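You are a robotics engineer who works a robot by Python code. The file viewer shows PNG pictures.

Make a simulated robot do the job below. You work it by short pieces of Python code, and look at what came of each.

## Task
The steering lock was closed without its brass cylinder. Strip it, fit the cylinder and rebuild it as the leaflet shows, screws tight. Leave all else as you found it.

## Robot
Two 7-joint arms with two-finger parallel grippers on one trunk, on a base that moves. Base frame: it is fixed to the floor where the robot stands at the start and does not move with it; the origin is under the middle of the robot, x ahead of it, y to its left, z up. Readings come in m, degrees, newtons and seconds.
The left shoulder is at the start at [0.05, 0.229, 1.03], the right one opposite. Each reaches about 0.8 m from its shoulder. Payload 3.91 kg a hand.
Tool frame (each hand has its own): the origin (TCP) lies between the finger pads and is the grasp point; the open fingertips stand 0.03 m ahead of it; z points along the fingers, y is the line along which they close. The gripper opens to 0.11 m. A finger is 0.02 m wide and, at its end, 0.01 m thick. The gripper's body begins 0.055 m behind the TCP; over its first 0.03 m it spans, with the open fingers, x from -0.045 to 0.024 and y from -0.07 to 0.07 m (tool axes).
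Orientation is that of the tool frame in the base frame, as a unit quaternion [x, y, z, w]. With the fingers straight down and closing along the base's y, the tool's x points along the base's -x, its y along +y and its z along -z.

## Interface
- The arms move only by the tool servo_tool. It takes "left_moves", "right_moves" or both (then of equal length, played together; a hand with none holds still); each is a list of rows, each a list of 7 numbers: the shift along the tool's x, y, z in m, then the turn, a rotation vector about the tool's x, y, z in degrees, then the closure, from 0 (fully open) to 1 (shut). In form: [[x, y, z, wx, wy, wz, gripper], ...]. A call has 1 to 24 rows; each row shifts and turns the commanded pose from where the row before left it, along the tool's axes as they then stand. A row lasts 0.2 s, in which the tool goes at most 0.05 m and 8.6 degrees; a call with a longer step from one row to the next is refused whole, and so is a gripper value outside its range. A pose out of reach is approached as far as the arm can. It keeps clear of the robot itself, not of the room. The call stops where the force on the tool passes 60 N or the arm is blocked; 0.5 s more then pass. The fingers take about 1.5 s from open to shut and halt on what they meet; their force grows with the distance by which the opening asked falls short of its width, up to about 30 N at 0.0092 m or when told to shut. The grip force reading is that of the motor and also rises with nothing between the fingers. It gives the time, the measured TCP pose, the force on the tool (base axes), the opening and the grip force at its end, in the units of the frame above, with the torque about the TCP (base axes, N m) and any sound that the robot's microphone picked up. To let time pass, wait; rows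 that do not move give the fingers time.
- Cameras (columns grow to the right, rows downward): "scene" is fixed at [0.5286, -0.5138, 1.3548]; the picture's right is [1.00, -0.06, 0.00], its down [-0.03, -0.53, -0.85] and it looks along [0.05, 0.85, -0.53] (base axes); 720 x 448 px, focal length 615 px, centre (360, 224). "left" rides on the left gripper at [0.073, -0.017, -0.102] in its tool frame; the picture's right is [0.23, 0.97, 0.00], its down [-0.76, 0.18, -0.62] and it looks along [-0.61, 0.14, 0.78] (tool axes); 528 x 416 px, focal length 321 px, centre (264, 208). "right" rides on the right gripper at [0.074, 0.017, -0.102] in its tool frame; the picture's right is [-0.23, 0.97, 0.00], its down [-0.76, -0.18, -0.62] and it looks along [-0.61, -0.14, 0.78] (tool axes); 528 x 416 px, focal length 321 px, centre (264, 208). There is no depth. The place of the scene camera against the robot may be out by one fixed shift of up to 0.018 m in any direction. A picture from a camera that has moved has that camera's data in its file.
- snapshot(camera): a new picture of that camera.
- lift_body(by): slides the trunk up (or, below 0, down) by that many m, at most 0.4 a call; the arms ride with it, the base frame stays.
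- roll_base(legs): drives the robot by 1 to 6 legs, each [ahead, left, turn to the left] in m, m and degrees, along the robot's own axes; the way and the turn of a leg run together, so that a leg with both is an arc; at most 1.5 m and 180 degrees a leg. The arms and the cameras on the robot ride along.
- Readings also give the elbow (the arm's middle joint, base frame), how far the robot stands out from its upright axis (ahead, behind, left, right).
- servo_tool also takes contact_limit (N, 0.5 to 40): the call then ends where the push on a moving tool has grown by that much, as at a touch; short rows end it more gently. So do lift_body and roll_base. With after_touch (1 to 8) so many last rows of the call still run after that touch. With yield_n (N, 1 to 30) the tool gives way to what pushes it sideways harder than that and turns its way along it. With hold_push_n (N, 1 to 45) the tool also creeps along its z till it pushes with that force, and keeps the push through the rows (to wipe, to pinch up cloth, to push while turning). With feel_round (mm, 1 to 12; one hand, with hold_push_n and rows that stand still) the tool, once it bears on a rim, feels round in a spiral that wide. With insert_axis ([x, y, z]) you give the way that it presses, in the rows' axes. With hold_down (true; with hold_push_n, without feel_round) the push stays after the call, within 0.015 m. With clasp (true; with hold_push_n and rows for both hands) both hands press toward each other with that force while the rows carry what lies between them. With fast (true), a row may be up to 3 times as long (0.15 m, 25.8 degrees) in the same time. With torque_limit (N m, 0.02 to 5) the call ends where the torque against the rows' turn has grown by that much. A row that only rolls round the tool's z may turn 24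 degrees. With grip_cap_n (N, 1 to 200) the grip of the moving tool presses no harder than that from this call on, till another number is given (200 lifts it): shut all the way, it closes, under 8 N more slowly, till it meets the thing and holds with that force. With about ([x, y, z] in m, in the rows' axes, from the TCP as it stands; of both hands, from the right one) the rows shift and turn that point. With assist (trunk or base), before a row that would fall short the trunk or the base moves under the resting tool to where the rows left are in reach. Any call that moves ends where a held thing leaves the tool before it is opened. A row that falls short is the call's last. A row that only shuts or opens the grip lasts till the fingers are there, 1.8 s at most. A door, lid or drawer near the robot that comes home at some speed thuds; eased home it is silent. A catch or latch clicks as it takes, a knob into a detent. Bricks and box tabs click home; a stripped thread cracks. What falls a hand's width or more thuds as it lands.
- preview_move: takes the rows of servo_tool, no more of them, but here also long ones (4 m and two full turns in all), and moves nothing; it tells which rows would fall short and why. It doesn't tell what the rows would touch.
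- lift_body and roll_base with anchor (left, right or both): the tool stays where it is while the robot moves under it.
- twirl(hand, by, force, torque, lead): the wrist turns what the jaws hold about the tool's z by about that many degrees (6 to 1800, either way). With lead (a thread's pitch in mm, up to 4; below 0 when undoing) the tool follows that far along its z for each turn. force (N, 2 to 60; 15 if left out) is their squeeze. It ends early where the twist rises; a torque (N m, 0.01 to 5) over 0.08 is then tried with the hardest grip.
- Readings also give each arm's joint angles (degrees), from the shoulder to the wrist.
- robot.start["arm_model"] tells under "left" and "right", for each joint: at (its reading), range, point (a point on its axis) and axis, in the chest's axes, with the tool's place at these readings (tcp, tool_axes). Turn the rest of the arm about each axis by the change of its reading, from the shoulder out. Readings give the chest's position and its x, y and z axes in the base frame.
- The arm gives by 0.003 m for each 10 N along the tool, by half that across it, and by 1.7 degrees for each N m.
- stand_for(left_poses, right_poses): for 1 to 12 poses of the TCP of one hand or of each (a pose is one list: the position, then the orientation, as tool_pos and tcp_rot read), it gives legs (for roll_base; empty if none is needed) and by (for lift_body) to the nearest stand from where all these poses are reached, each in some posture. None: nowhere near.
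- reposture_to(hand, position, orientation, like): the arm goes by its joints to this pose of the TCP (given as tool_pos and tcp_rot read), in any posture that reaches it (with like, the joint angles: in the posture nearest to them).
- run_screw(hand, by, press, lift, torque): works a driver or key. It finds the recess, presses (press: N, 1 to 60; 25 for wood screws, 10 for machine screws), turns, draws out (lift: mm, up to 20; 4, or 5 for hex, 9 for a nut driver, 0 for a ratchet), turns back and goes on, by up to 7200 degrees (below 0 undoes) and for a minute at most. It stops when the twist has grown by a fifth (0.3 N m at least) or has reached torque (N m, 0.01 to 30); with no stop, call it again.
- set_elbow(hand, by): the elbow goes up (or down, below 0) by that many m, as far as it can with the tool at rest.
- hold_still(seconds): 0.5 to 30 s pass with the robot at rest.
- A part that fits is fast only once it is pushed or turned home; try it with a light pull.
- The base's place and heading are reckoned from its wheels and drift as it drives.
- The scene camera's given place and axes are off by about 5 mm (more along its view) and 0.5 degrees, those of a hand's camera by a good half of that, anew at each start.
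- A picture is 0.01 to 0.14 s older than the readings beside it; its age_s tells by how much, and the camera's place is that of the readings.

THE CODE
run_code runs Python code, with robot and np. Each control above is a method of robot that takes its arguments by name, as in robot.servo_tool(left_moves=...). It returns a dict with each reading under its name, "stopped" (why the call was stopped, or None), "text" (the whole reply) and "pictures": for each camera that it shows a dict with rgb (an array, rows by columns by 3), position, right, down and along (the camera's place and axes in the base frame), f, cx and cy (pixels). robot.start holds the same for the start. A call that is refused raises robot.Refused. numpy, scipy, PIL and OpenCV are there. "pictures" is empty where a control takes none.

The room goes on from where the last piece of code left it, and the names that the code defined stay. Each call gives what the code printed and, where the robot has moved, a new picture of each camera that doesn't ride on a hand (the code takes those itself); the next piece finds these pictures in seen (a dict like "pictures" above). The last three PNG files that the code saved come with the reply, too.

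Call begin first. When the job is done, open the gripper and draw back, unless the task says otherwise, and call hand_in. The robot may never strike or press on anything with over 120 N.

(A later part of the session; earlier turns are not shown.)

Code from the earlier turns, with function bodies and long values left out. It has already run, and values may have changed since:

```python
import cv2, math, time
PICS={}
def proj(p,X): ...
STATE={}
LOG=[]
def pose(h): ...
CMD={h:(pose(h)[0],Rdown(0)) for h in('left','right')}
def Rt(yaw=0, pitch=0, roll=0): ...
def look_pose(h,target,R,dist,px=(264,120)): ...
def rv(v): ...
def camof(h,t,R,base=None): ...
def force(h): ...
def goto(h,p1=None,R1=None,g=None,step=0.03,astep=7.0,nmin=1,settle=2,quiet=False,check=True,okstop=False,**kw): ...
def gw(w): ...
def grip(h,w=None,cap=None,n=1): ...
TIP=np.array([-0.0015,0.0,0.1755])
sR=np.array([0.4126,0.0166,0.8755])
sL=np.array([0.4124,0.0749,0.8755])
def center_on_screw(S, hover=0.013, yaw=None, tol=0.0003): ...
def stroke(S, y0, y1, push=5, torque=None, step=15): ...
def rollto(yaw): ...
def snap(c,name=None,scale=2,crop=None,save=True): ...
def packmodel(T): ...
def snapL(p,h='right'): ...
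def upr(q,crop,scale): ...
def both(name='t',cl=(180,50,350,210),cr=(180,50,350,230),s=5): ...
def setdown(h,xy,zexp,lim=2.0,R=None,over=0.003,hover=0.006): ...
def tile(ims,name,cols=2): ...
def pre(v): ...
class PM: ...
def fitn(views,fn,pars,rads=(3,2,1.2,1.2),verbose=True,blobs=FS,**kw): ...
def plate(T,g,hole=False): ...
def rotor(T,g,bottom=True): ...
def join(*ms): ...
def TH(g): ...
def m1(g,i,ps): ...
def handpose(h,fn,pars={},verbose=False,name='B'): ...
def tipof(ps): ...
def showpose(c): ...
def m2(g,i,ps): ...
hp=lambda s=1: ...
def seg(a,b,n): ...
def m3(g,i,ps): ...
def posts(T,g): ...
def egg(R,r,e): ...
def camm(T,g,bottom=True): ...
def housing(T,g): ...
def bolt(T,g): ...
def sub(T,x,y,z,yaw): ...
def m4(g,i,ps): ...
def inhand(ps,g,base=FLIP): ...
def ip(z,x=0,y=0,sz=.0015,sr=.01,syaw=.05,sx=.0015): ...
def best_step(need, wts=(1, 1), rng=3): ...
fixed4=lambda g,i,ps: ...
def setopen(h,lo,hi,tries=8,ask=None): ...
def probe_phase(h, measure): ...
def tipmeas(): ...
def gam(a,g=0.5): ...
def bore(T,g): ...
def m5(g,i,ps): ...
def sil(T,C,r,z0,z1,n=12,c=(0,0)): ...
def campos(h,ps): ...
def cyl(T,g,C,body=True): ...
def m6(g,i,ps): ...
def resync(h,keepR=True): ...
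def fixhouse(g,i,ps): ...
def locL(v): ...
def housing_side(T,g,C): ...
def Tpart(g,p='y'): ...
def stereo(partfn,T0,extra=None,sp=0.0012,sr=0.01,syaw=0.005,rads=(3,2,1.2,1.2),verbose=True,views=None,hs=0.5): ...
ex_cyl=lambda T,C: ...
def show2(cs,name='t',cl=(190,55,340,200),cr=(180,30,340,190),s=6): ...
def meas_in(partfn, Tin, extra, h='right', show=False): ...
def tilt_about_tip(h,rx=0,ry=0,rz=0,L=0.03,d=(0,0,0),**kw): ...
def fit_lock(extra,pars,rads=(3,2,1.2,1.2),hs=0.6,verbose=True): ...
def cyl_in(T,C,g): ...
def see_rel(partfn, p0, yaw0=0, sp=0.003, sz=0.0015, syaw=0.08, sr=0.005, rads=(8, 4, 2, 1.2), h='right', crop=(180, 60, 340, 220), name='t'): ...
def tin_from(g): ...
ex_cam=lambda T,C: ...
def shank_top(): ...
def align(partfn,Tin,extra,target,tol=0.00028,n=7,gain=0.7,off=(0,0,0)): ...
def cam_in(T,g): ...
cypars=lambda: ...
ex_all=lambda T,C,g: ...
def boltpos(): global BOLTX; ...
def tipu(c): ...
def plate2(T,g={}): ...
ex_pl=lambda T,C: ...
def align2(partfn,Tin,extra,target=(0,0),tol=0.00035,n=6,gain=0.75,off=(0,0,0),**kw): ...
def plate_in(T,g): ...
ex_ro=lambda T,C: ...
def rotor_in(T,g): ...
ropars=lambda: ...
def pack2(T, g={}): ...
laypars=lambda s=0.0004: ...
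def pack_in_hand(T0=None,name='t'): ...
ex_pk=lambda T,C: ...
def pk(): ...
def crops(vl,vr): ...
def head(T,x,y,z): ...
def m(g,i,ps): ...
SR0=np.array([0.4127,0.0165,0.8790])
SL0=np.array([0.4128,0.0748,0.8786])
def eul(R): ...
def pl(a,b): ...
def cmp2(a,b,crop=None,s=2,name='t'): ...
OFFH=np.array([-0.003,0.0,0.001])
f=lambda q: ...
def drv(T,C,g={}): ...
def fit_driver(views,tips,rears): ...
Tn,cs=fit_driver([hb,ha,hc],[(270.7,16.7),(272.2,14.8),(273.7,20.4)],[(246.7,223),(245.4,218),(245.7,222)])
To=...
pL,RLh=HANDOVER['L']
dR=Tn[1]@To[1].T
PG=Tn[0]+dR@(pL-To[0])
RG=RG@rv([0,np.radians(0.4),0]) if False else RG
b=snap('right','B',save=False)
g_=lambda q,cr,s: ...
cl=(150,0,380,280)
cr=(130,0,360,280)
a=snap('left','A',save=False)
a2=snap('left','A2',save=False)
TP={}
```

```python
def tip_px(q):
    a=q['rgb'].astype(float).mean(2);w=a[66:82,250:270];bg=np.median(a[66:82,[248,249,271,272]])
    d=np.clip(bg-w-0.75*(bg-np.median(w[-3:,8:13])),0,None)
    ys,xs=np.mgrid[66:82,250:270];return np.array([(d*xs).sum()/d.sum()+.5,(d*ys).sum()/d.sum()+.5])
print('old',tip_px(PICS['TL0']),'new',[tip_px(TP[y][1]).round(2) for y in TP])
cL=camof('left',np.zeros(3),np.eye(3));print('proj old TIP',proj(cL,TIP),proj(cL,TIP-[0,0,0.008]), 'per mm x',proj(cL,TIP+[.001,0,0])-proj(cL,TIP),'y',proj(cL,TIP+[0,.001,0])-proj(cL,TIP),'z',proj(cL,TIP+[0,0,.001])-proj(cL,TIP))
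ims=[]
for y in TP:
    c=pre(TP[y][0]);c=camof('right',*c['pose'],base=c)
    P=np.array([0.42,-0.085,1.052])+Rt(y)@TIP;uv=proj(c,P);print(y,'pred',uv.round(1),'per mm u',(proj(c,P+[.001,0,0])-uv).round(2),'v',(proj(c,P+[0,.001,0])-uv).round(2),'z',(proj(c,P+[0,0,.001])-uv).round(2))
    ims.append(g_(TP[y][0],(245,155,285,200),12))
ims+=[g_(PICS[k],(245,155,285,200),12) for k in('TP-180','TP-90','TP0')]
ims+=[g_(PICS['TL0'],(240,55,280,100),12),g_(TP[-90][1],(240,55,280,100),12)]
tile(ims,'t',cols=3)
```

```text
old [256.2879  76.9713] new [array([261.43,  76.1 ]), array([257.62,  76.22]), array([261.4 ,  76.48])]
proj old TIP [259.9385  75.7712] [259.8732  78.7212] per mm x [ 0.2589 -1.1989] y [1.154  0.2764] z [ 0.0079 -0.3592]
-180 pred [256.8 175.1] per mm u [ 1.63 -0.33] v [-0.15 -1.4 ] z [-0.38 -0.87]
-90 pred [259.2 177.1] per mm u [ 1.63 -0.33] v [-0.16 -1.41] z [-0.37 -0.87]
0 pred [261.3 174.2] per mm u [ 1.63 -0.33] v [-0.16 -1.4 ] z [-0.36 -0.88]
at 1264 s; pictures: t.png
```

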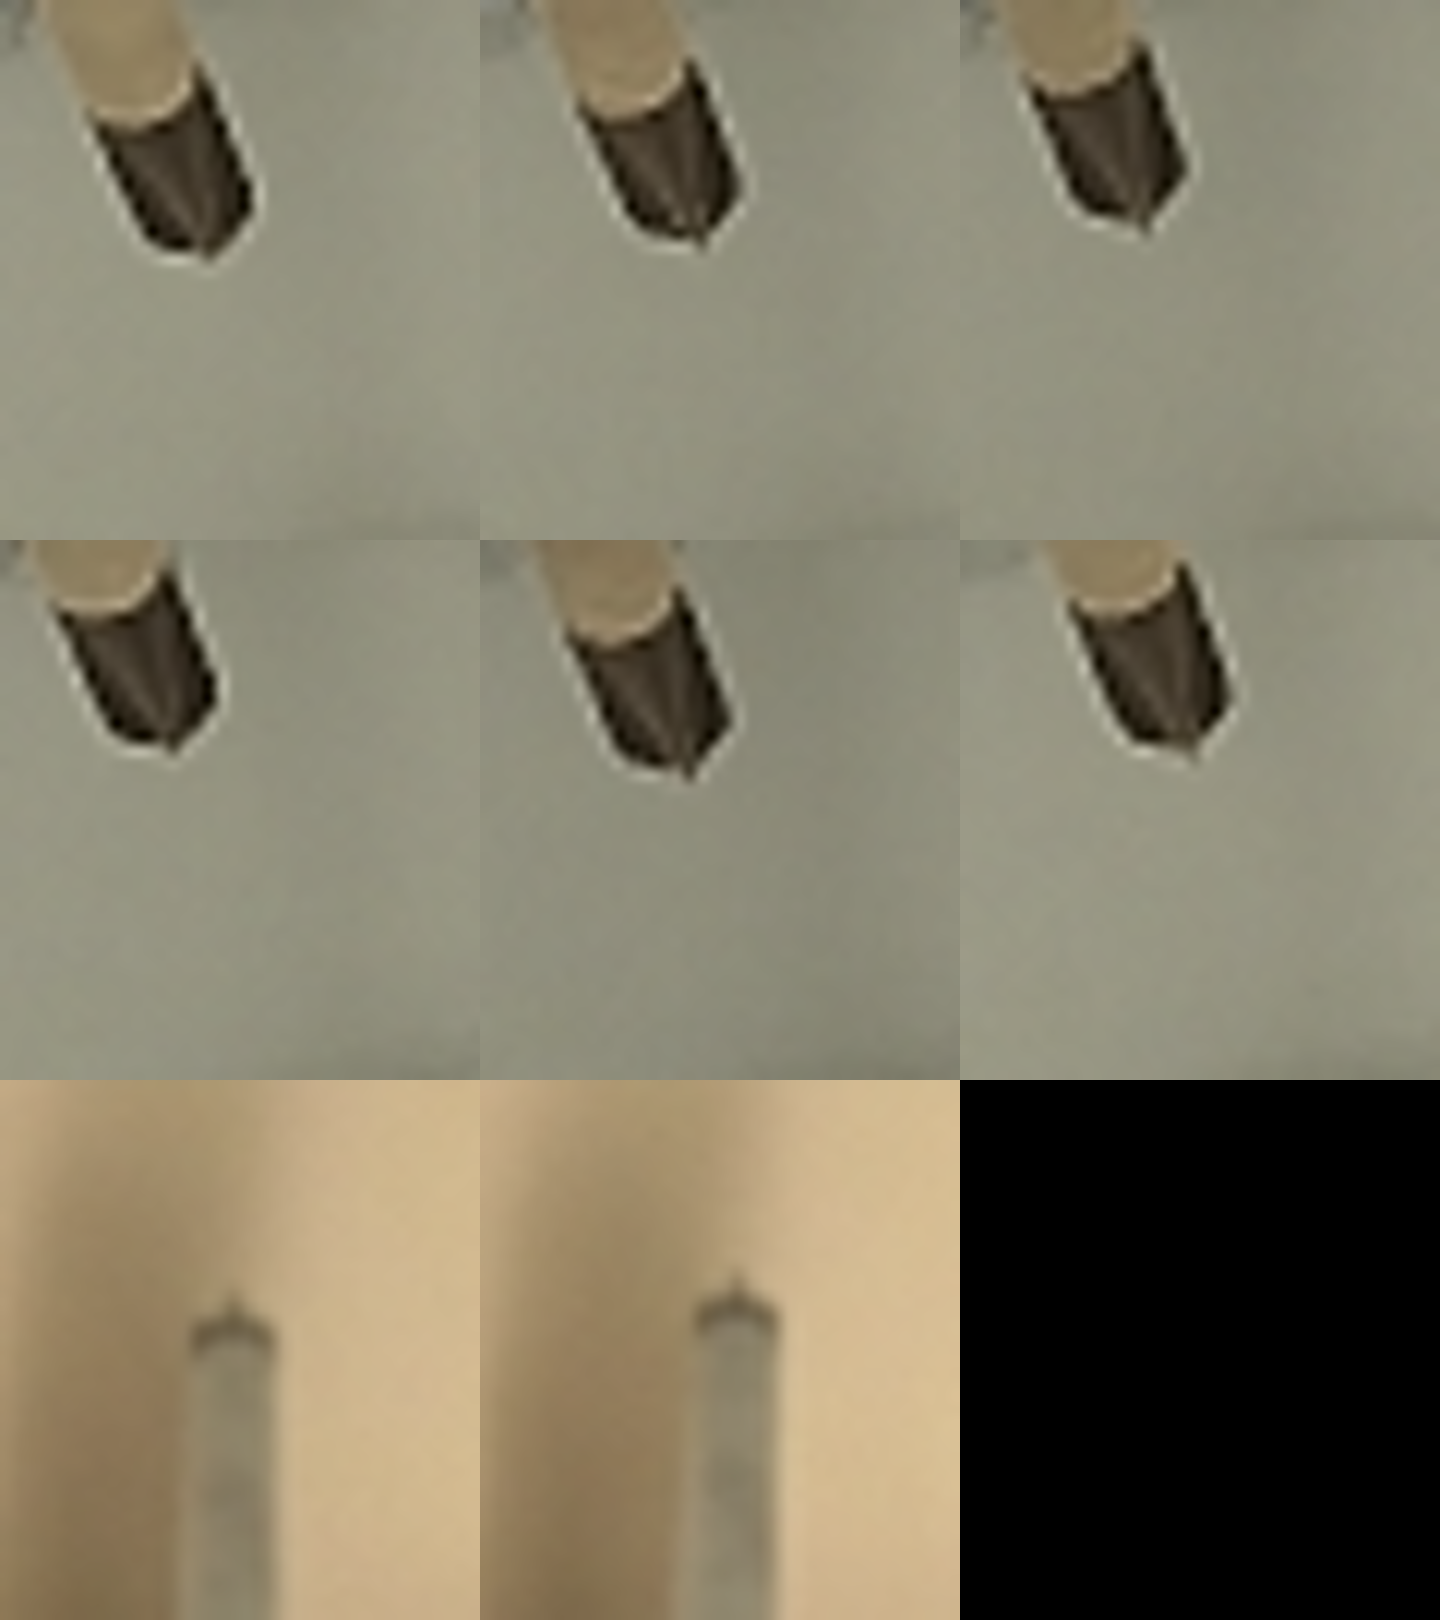

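```python
TIP=np.array([0.0003,0.0012,0.1758])
goto('left',[0.42,-0.085,1.085],Rt(-90),quiet=True)
goto('left',SR0+[0,0,0.03]-Rt(-90)@TIP,Rt(-90),step=0.02,quiet=True)
goto('right',look_pose('right',sR,Rt(-90,-70),0.185,px=(264,110))+OFFH,Rt(-90,-70),astep=5,step=0.02,settle=3)
S=center_on_screw(SR0,hover=0.013)
S=center_on_screw(S,hover=0.013)
def look_screw(name='t',crr=(215,40,315,160),crl=(225,35,295,115)):
    a=snap('left','A',save=False);b=snap('right','B',save=False)
    tile([g_(b,crr,7),g_(a,crl,10)],name,cols=2);return a,b
a,b=look_screw()
```

```text
right at [ 0.4117 -0.0499  0.8957] err [2.3 0.7 2.1] deg [-0.23  0.33  0.1 ] F [-0.1  0.1  0. ] open 0.1102 gf 0.1 J [42.8, 46.9, -66.7, 100.9, -55.0, 41.7, -77.4] 
head [0.412  0.0174 0.879 ] shift [-0.69  0.87  0.  ] area 1.22
head [0.4116 0.017  0.879 ] shift [-0.45 -0.41  0.  ] area 1.06
at 1270 s; pictures: scene, t.png
```

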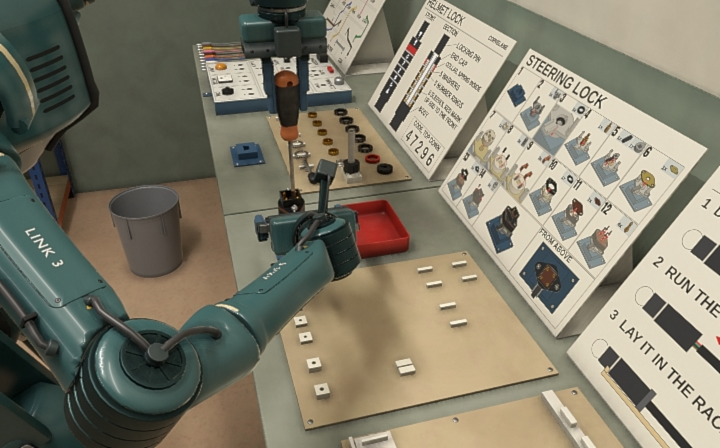

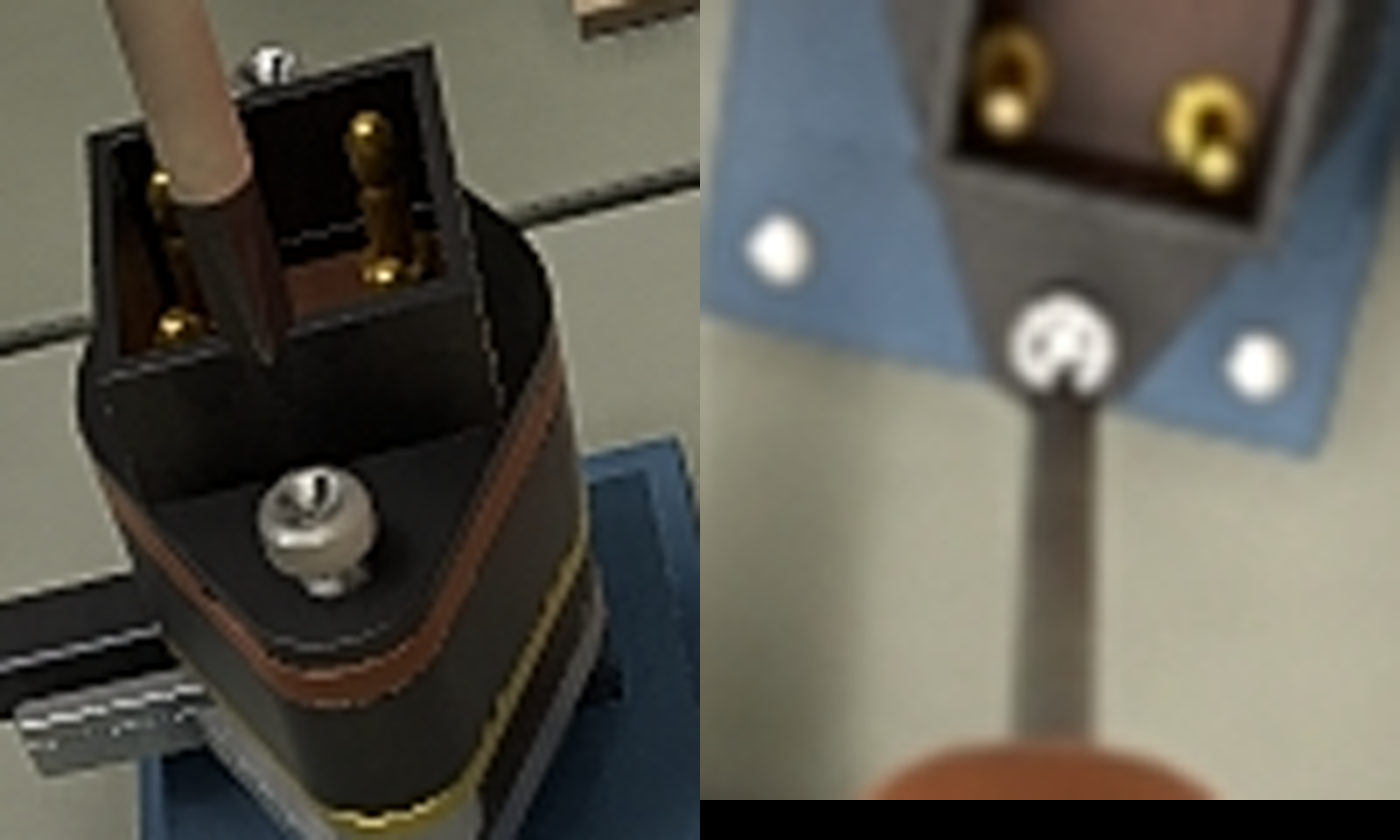

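```python
STATE['YAW']=-90
rollto(55)
S=center_on_screw(S,hover=0.013)
S=center_on_screw(S,hover=0.013)
a0,b0=look_screw(name='t0')
goto('left',S+[0,0,0.003]-Rt(55)@TIP,Rt(55),step=0.003,settle=3,contact_limit=2)
a,b=look_screw()
```

```text
head [0.412 0.016 0.879] shift [ 0.41 -0.95  0.  ] area 1.35
head [0.4124 0.0151 0.879 ] shift [ 0.38 -0.96  0.  ] area 1.27
left at [0.4142 0.0176 1.0615] err [0.7 3.  3.7] deg [-0.13 -0.3  -0.04] F [-0.  -0.  -1.2] open 0.0331 gf 30.1 J [111.8, 17.8, -100.8, 98.6, 109.8, -83.2, 132.7]
at 1276 s; pictures: scene, t0.png, t.png
```

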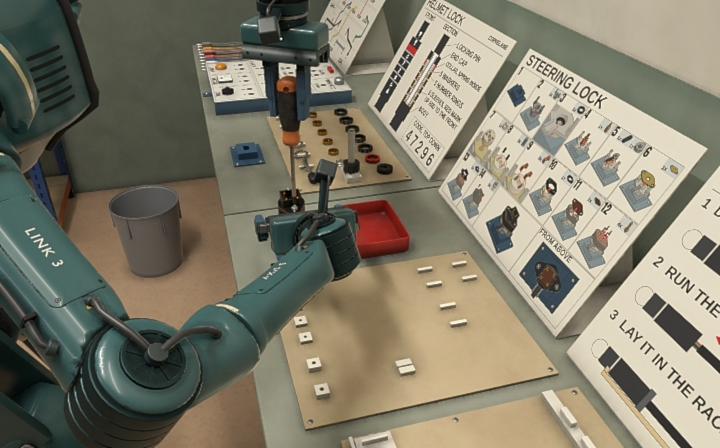

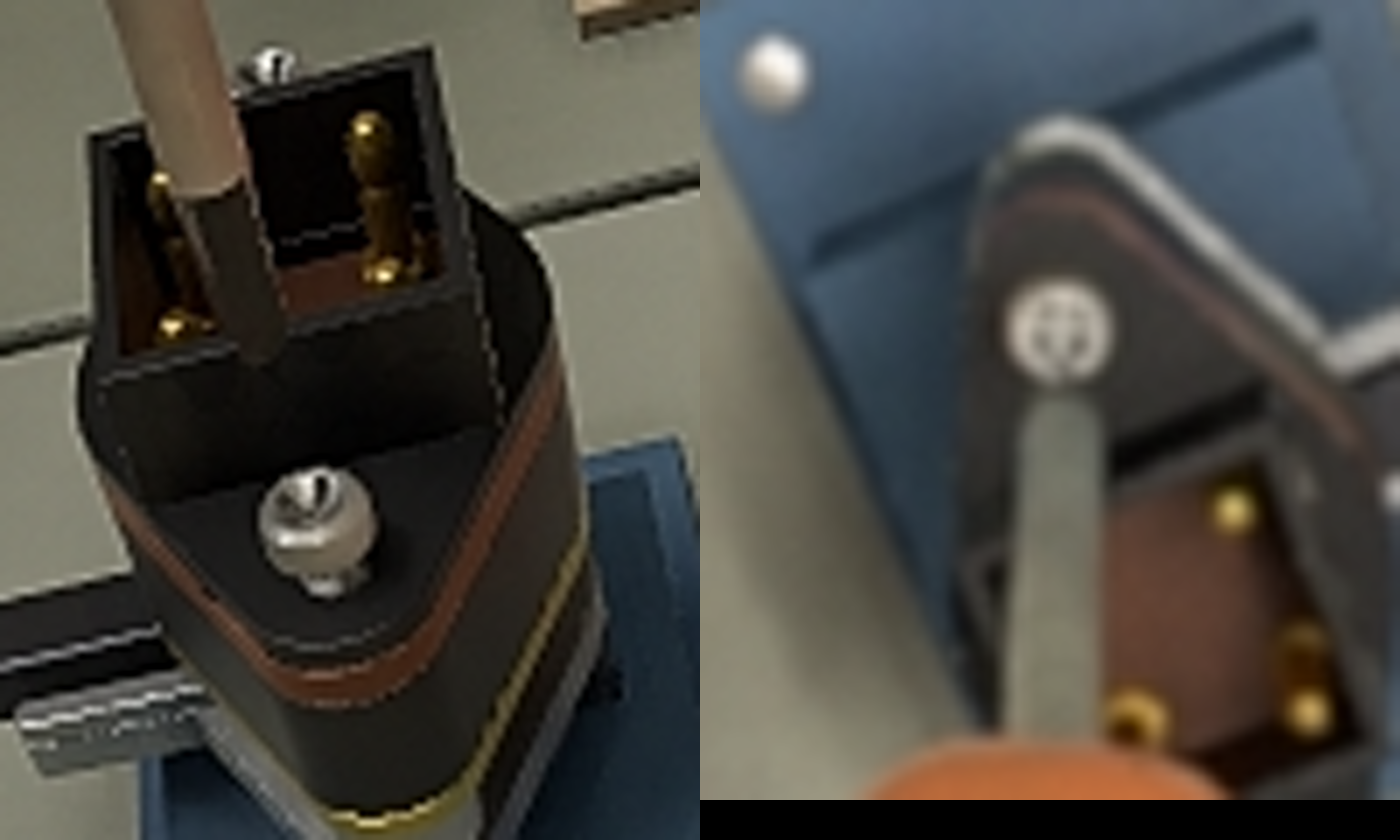

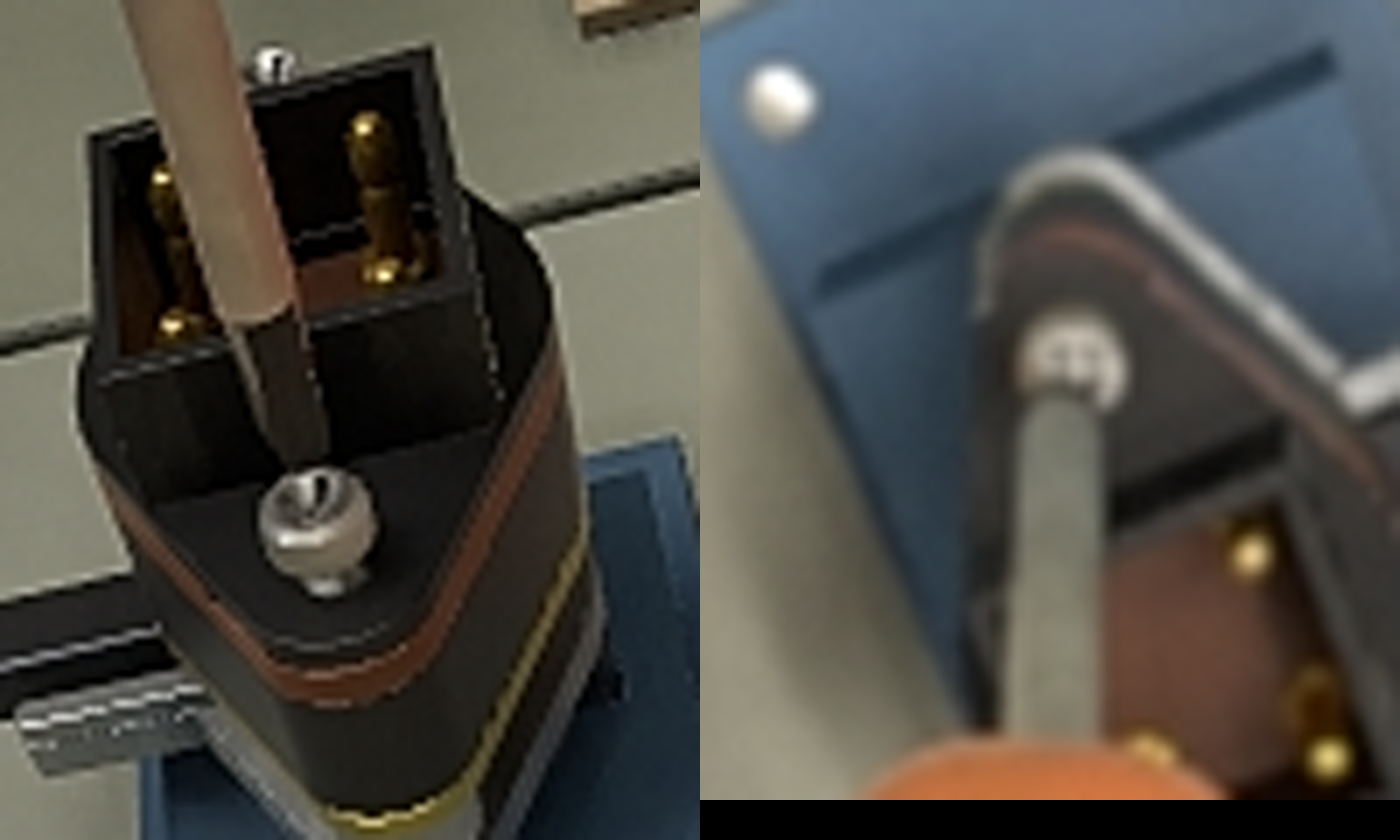

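```python
S=S+np.array([-0.0005,0.0004,0])
def head_z(b,S0):
    # height of the head's top from the side view (xy known)
    return None
r=stroke(S,55,-215,push=4,torque=0.15)
a,b=look_screw()
```

```text
stroke: touch z 0.8774 end tip [0.4127 0.018  0.8777] yaw -215.3 F [0.1 0.8 2.8] M [0.06, 0.02, 0.03] J7 -133.4
at 1284 s; pictures: scene, t.png
```

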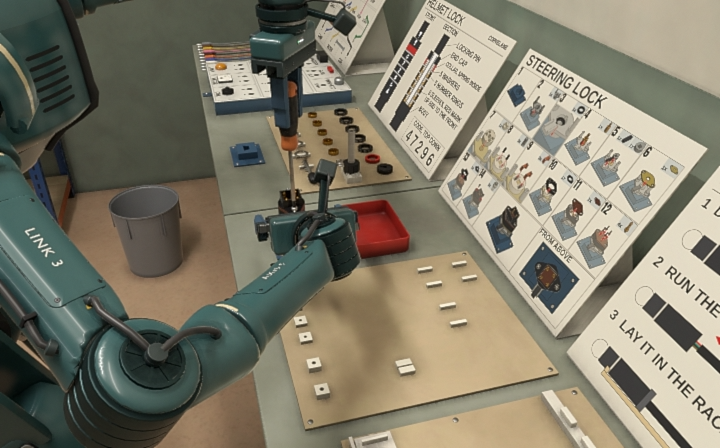

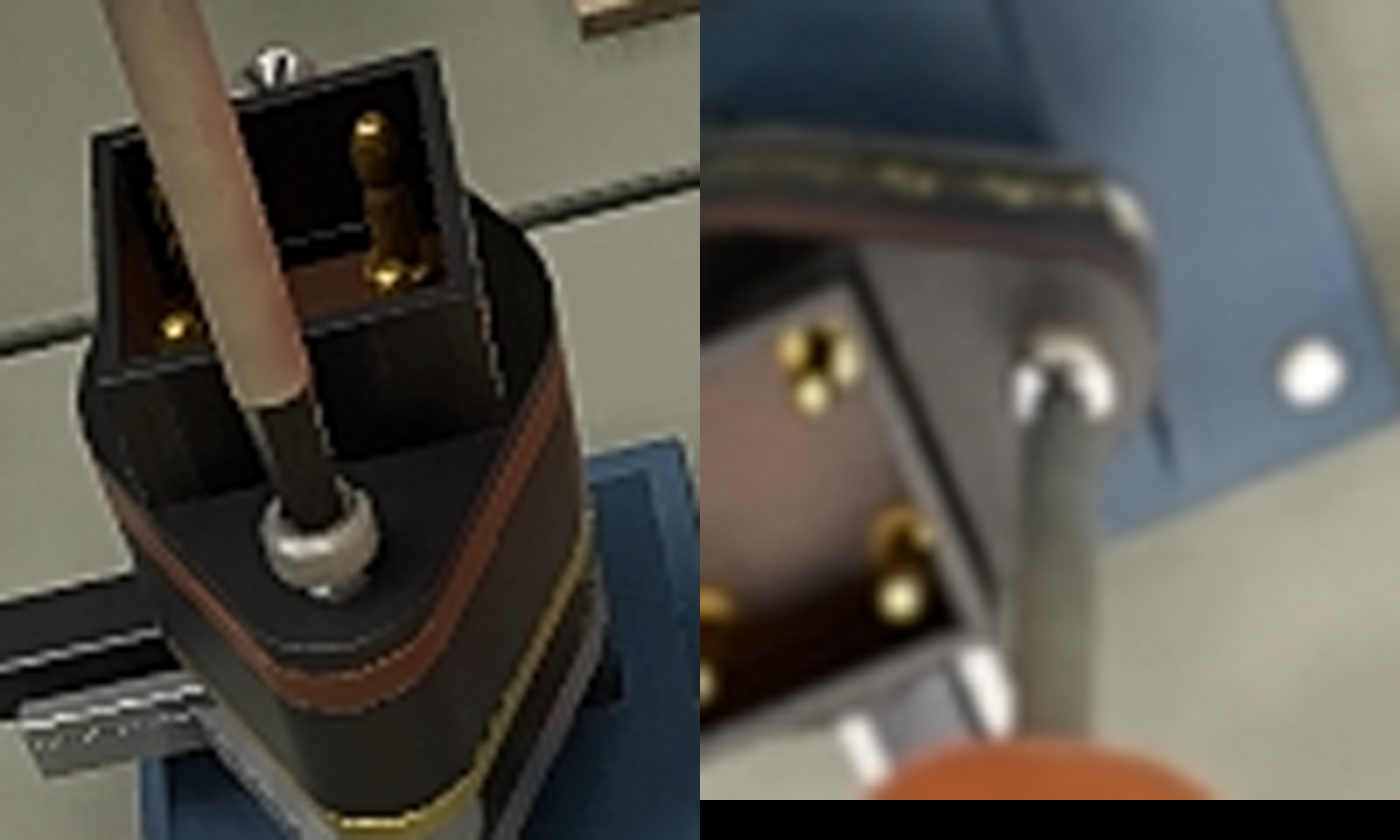

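```python
ims=[g_(b,(240,90,285,140),10)]
for i in range(3):
    S[2]-=0.0005
    r=stroke(S,55,-215,push=5,torque=0.15)
    b=snap('right','B',save=False);ims.append(g_(b,(240,90,285,140),10))
    if r['stopped']: break
tile(ims,'t',cols=4)
```

```text
stroke: touch z 0.8768 end tip [0.4123 0.0174 0.876 ] yaw -215.2 F [0.4 0.3 5. ] M [0.03, -0.06, 0.01] J7 -133.3 
stroke: touch z 0.8773 end tip [0.4133 0.0163 0.8756] yaw -215.0 F [-0.1  0.2  4.6] M [0.01, 0.01, 0.01] J7 -133.3 
stroke: touch z 0.8756 end tip [0.4129 0.0165 0.8756] yaw -215.2 F [-0.   0.   4.8] M [0.03, 0.0, 0.06] J7 -133.3
at 1314 s; pictures: scene, t.png
```

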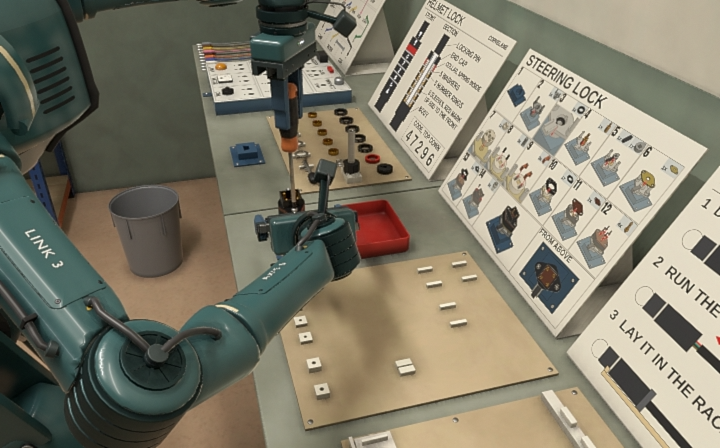

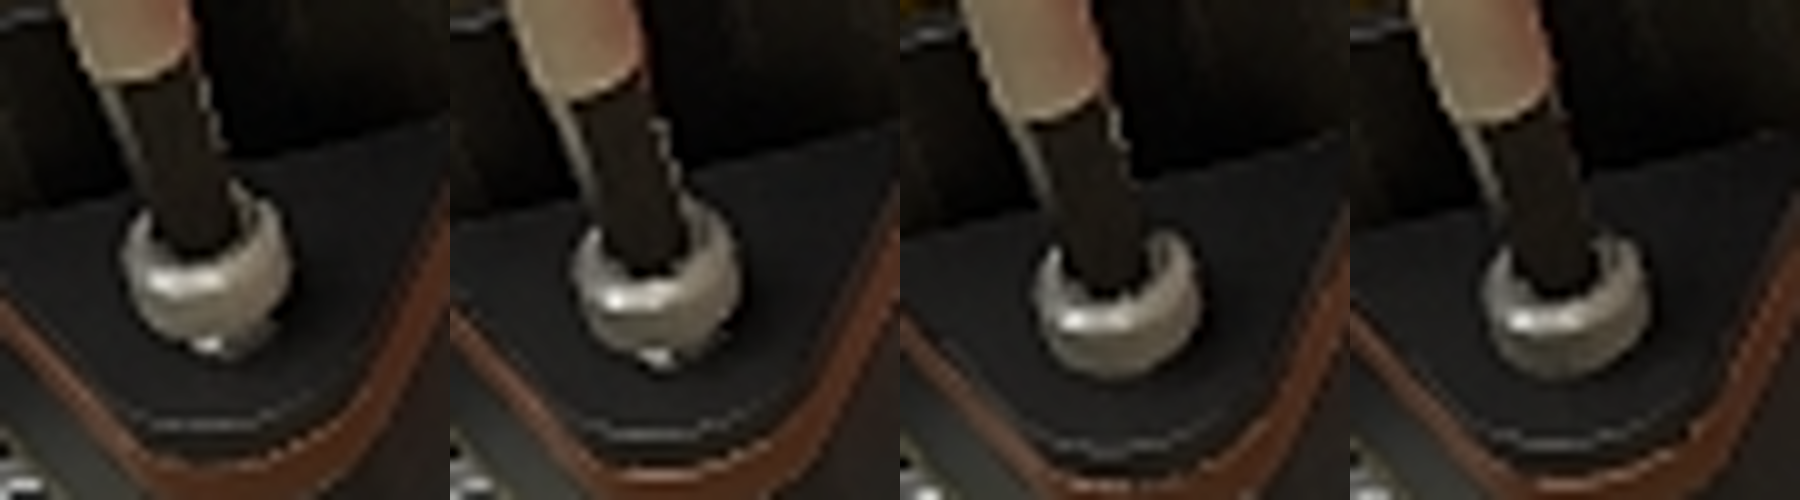

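```python
ims=[]
for i in range(4):
    S[2]-=0.0005
    r=stroke(S,55,-215,push=5,torque=0.12)
    b=snap('right','B',save=False);ims.append(g_(b,(240,90,285,140),10))
    if r['stopped']: print(r['text'][-700:]);break
tile(ims,'t',cols=4)
```

```text
stroke: touch z 0.8755 end tip [0.4121 0.0156 0.8747] yaw -214.6 F [-0.1  0.3  4.1] M [-0.02, 0.11, 0.02] J7 -132.8 
stroke: touch z 0.8740 end tip [0.4135 0.0168 0.8744] yaw -215.2 F [-0.1 -0.2  5. ] M [-0.02, 0.03, -0.01] J7 -133.5 
stroke: touch z 0.8742 end tip [0.4121 0.0169 0.8731] yaw -168.1 F [ 0.5 -0.1  0.7] M [0.1, 0.11, 0.02] J7 -85.9 ['stopped in row 18 (left hand): the torque grew by the amount asked; the commanded pose is now the measured one']
896]
right_tcp_rot: [0.515, 0.638, 0.357, -0.447]
right_force: [0.1, 0.6, -0.5]
right_moment: [-0.03, -0.04, 0.01]
right_opening: 0.1102
right_gripper_force: 0.0
right_joint angles: [43.4, 47.2, -66.7, 101.5, -55.1, 41.6, -76.6]
right_elbow: [0.371, -0.1682, 1.0051]
left joints allow a turn about the tool's z of: [80.0, -260.0]
trunk travel left (down, up): [-0.384, 0.119]
robot x, y, heading: [0.0753, 0.2183, 12.1]
stands out: [0.507, 0.295, 0.362, 0.515]
chest position: [0.0744, 0.2197, 1.165]
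chest axes: [[0.9775, 0.211, 0.0001], [-0.211, 0.9775, -0.0001], [-0.0001, 0.0001, 1.0]]
stopped in row 18 (left hand): the torque grew by the amount asked; the commanded pose is now the measured one
at 1345 s; pictures: scene, t.png
```

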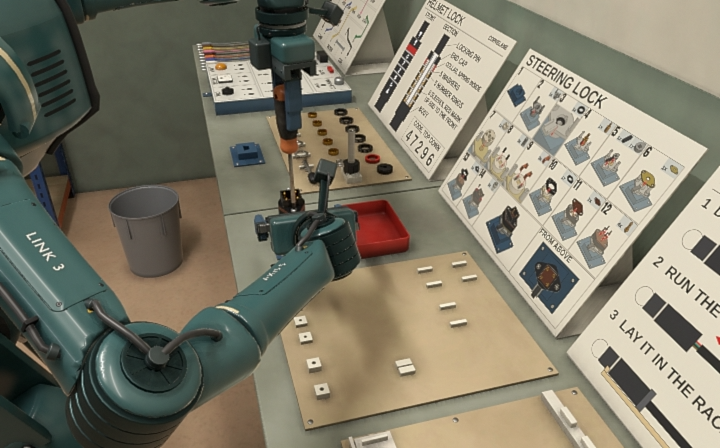

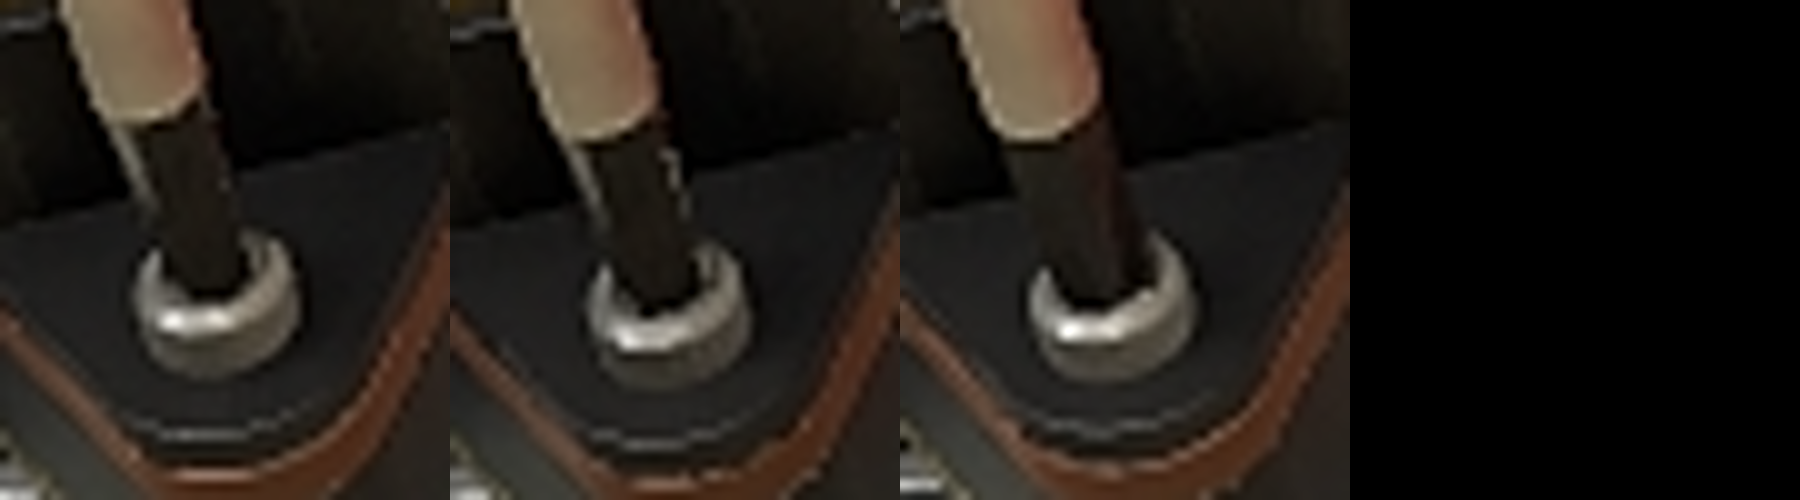

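```python
SRc=S.copy();YR=STATE['YAW']
p,R=CMD['left'];goto('left',p+[0,0,0.004],R,step=0.002,quiet=True);goto('left',p+[0,0,0.036],R,step=0.01)
rollto(-90)
off=SRc-SR0;off[2]=0
S=SL0+off
goto('left',S+[0,0,0.03]-Rt(-90)@TIP,Rt(-90),step=0.015,quiet=True)
goto('right',look_pose('right',sL,Rt(-100,-55),0.205,px=(264,90))+OFFH,Rt(-100,-55),astep=5,step=0.02,settle=3)
rollto(55)
S=center_on_screw(S,hover=0.014)
S=center_on_screw(S,hover=0.014)
a,b=look_screw(crr=(200,30,320,150))
```

```text
left at [0.4107 0.0178 1.0845] err [-0.6  1.2  0.1] deg [-0.   -0.34 -0.11] F [-0.2  0.  -0.6] open 0.0328 gf 30.3 J [99.2, 18.1, -81.2, 98.0, 100.1, -100.1, -86.7] 
left at [0.4083 0.0779 1.0842] err [-2.5  4.4 -0.2] deg [-0.45 -0.36 -0.18] F [ 0.6 -0.1 -0.9] open 0.0328 gf 29.9 J [102.4, 29.1, -85.1, 105.1, 103.0, -97.2, -12.8] 
right at [ 0.3978 -0.0026  0.9228] err [3.4 2.  2.2] deg [-0.05  0.23  0.2 ] F [-0.3 -0.2 -0.1] open 0.1102 gf 0.1 J [63.9, 44.9, -86.4, 116.0, -99.0, 30.9, -17.1] 
head [0.4127 0.0739 0.8786] shift [0.75 0.18 0.  ] area 1.2
head [0.4134 0.0741 0.8786] shift [0.68 0.19 0.  ] area 1.22
at 1356 s; pictures: scene, t.png
```

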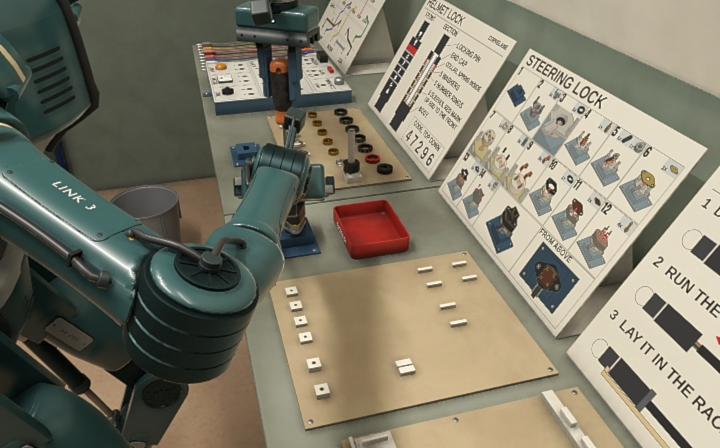

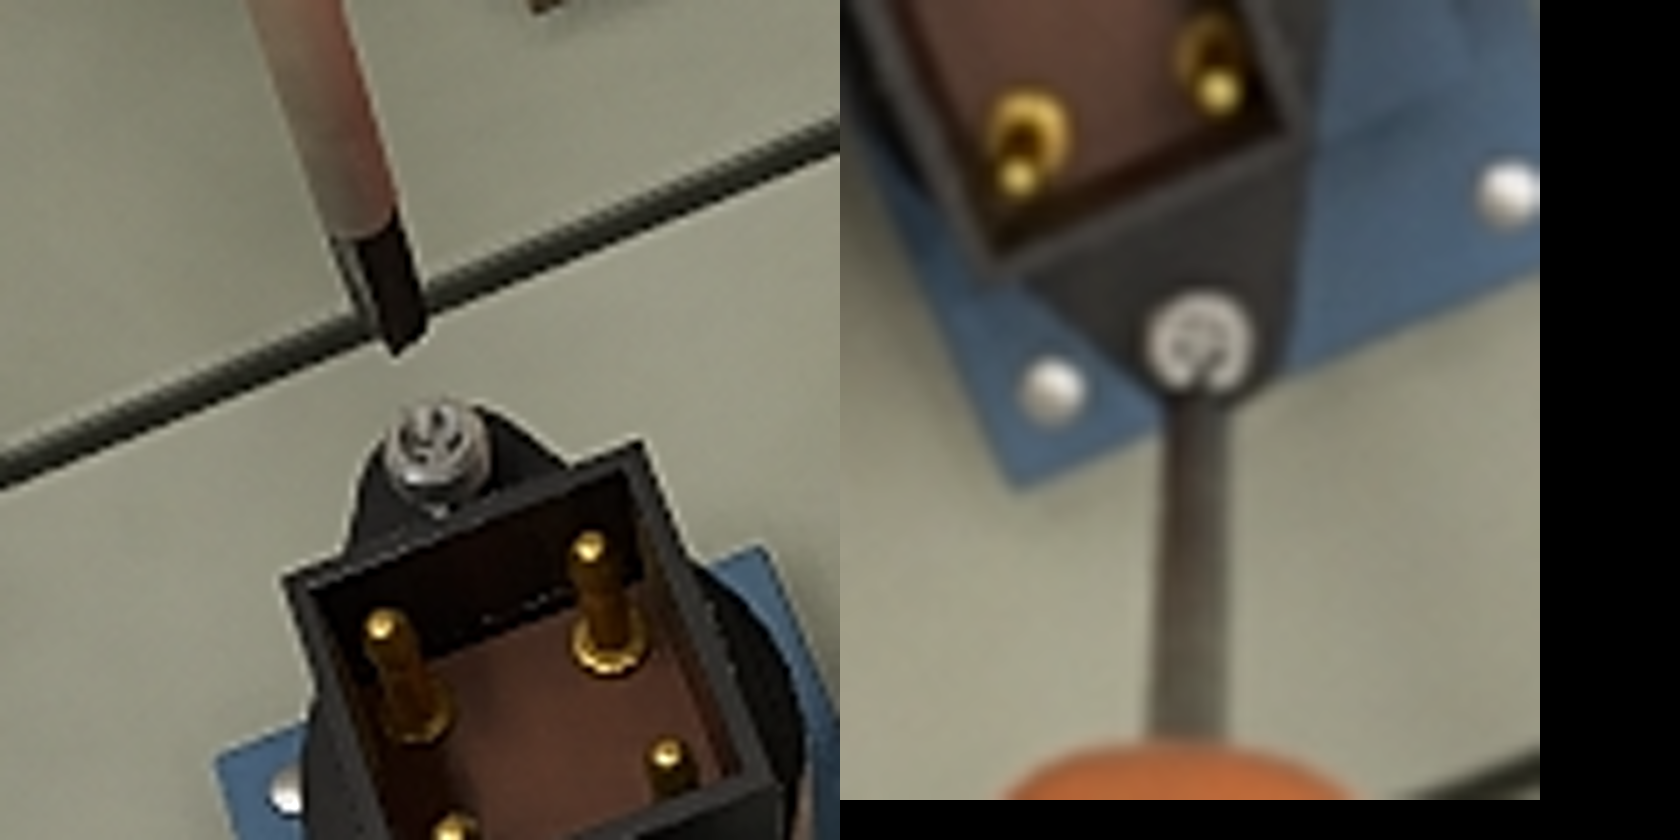

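```python
goto('left',S+[0,0,0.003]-Rt(55)@TIP,Rt(55),step=0.003,settle=3,contact_limit=2)
a,b=look_screw(crr=(230,50,300,120),crl=(235,45,285,95))
tile([g_(b,(230,50,300,120),12),g_(a,(235,45,285,95),16)],'t',cols=2)
```

```text
left at [0.4121 0.0772 1.0591] err [-2.4  3.5  1.7] deg [-0.28 -0.23 -0.04] F [ 0.4  0.1 -1.1] open 0.0328 gf 29.6 J [110.2, 28.7, -99.1, 105.2, 107.1, -86.0, 129.5]
at 1357 s; pictures: scene, t.png
```

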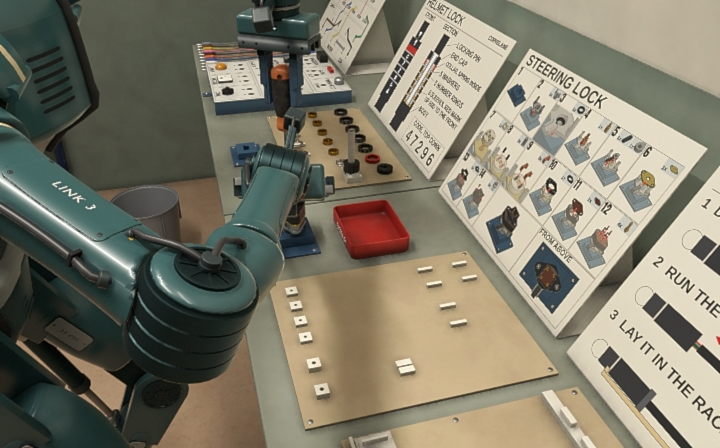

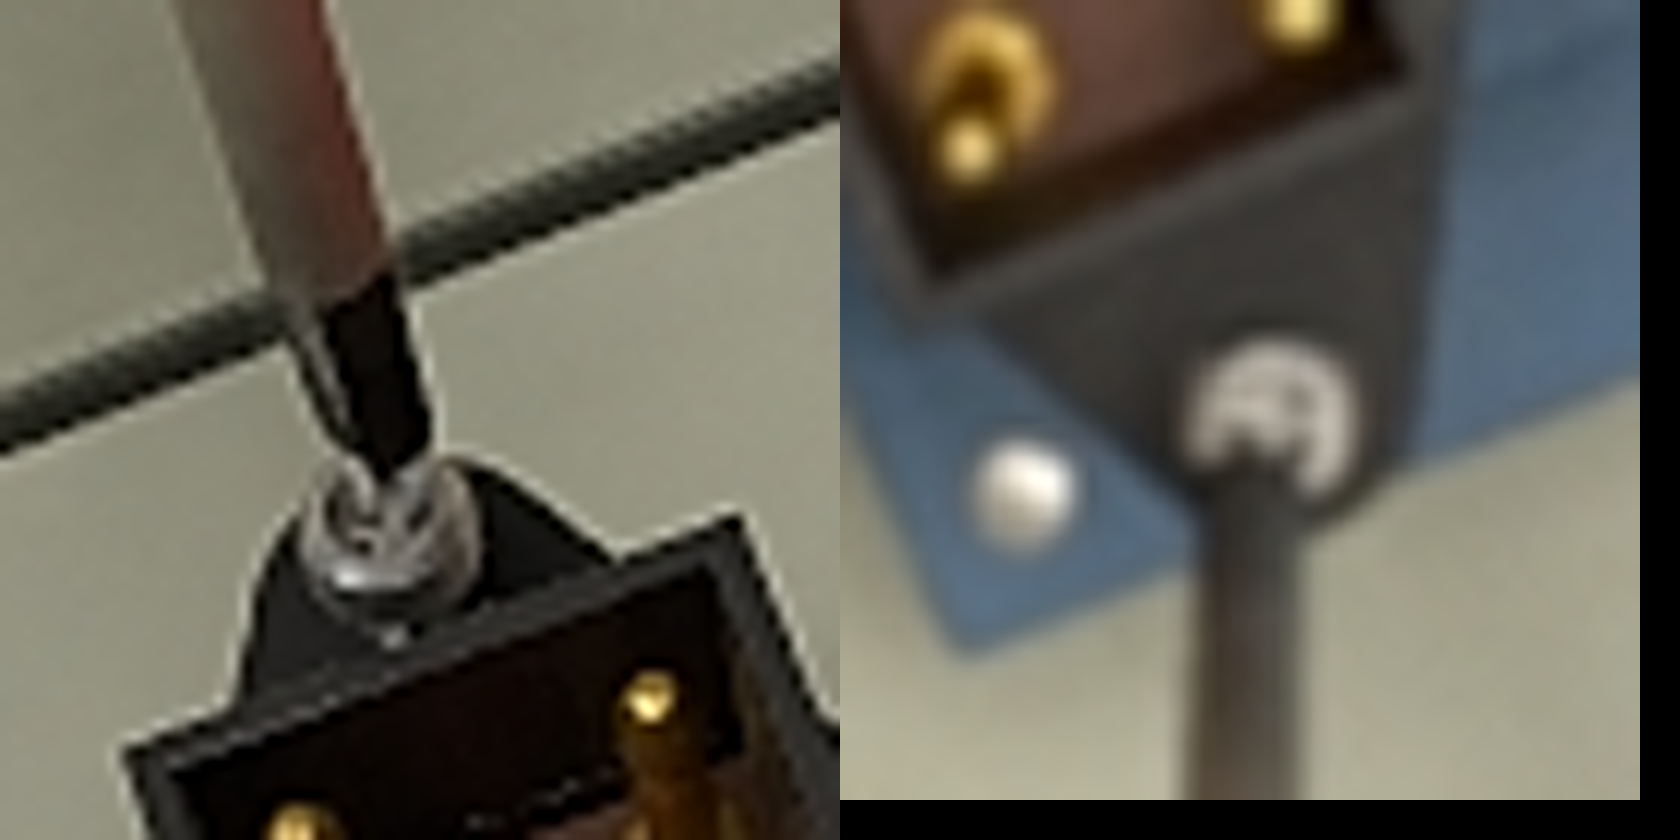

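```python
TIP=np.array([0.0003,0.0008,0.1758]);S=S+np.array([-0.0004,0.0001,0])
ims=[g_(b,(240,60,290,115),9)]
r=stroke(S,55,-215,push=4,torque=0.15)
b=snap('right','B',save=False);ims.append(g_(b,(240,60,290,115),9))
a=snap('left','A',save=False);ims.append(g_(a,(235,45,285,100),9))
tile(ims,'t',cols=3)
```

```text
stroke: touch z 0.8784 end tip [0.4138 0.0761 0.8759] yaw -215.0 F [-0.1  0.1  2.7] M [0.02, 0.0, 0.01] J7 -137.0
at 1365 s; pictures: scene, t.png
```

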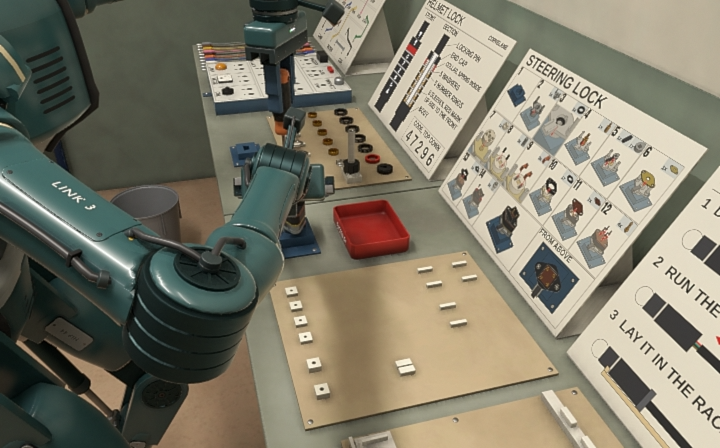

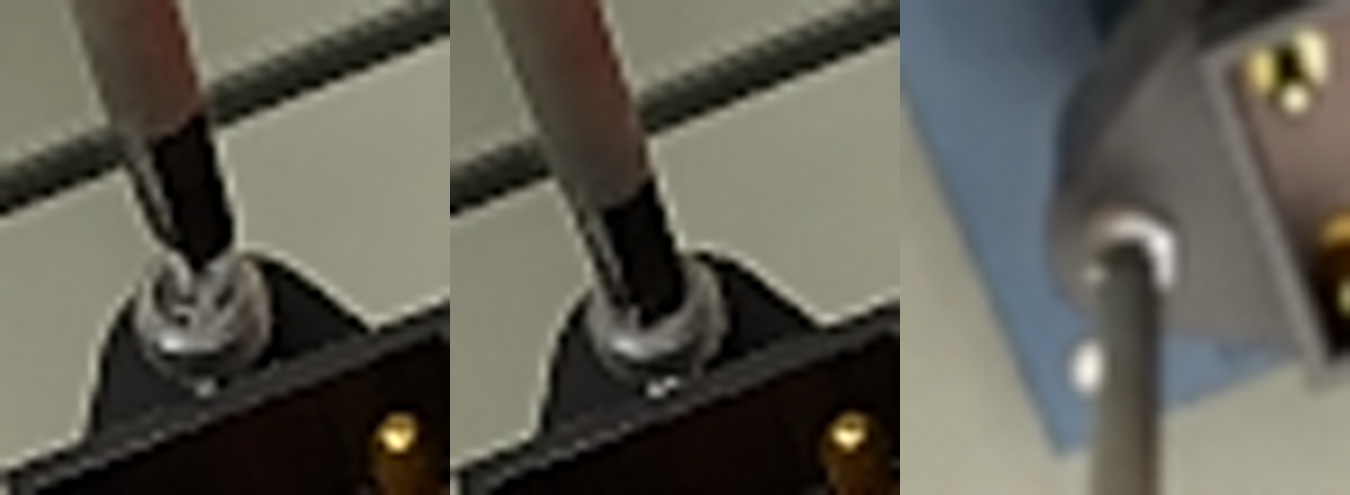

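```python
ims=[]
for i in range(7):
    S[2]-=0.0005
    r=stroke(S,55,-215,push=5,torque=0.12)
    b=snap('right','B',save=False);ims.append(g_(b,(240,60,290,115),9))
    if r['stopped']: break
tile(ims,'t',cols=4)
```

```text
stroke: touch z 0.8778 end tip [0.4129 0.0746 0.8756] yaw -214.9 F [-0.4  0.3  3.5] M [0.05, 0.03, -0.01] J7 -136.6 
stroke: touch z 0.8772 end tip [0.4119 0.0751 0.8759] yaw -214.9 F [-0.2  0.6  3.2] M [0.05, 0.03, 0.02] J7 -136.3 
stroke: touch z 0.8764 end tip [0.4129 0.0749 0.8754] yaw -215.3 F [-0.2  0.2  4.9] M [0.04, 0.0, 0.02] J7 -137.2 
stroke: touch z 0.8776 end tip [0.4126 0.0755 0.8745] yaw -215.2 F [-0.4  0.6  4.4] M [0.11, 0.18, 0.01] J7 -137.1 
stroke: touch z 0.8758 end tip [0.4127 0.0754 0.8744] yaw -214.9 F [-0.2  0.3  3.5] M [0.13, 0.11, 0.0] J7 -136.4 
stroke: touch z 0.8746 end tip [0.4134 0.0754 0.8739] yaw -214.6 F [-0.7  1.   4. ] M [0.13, 0.12, 0.05] J7 -136.5 
stroke: touch z 0.8755 end tip [0.4145 0.0779 0.8726] yaw -85.5 F [0.2 0.4 0.8] M [0.03, -0.02, -0.05] J7 -7.4 ['stopped in row 12 (left hand): the torque grew by the amount asked; the commanded pose is now the measured one']
at 1435 s; pictures: scene, t.png
```

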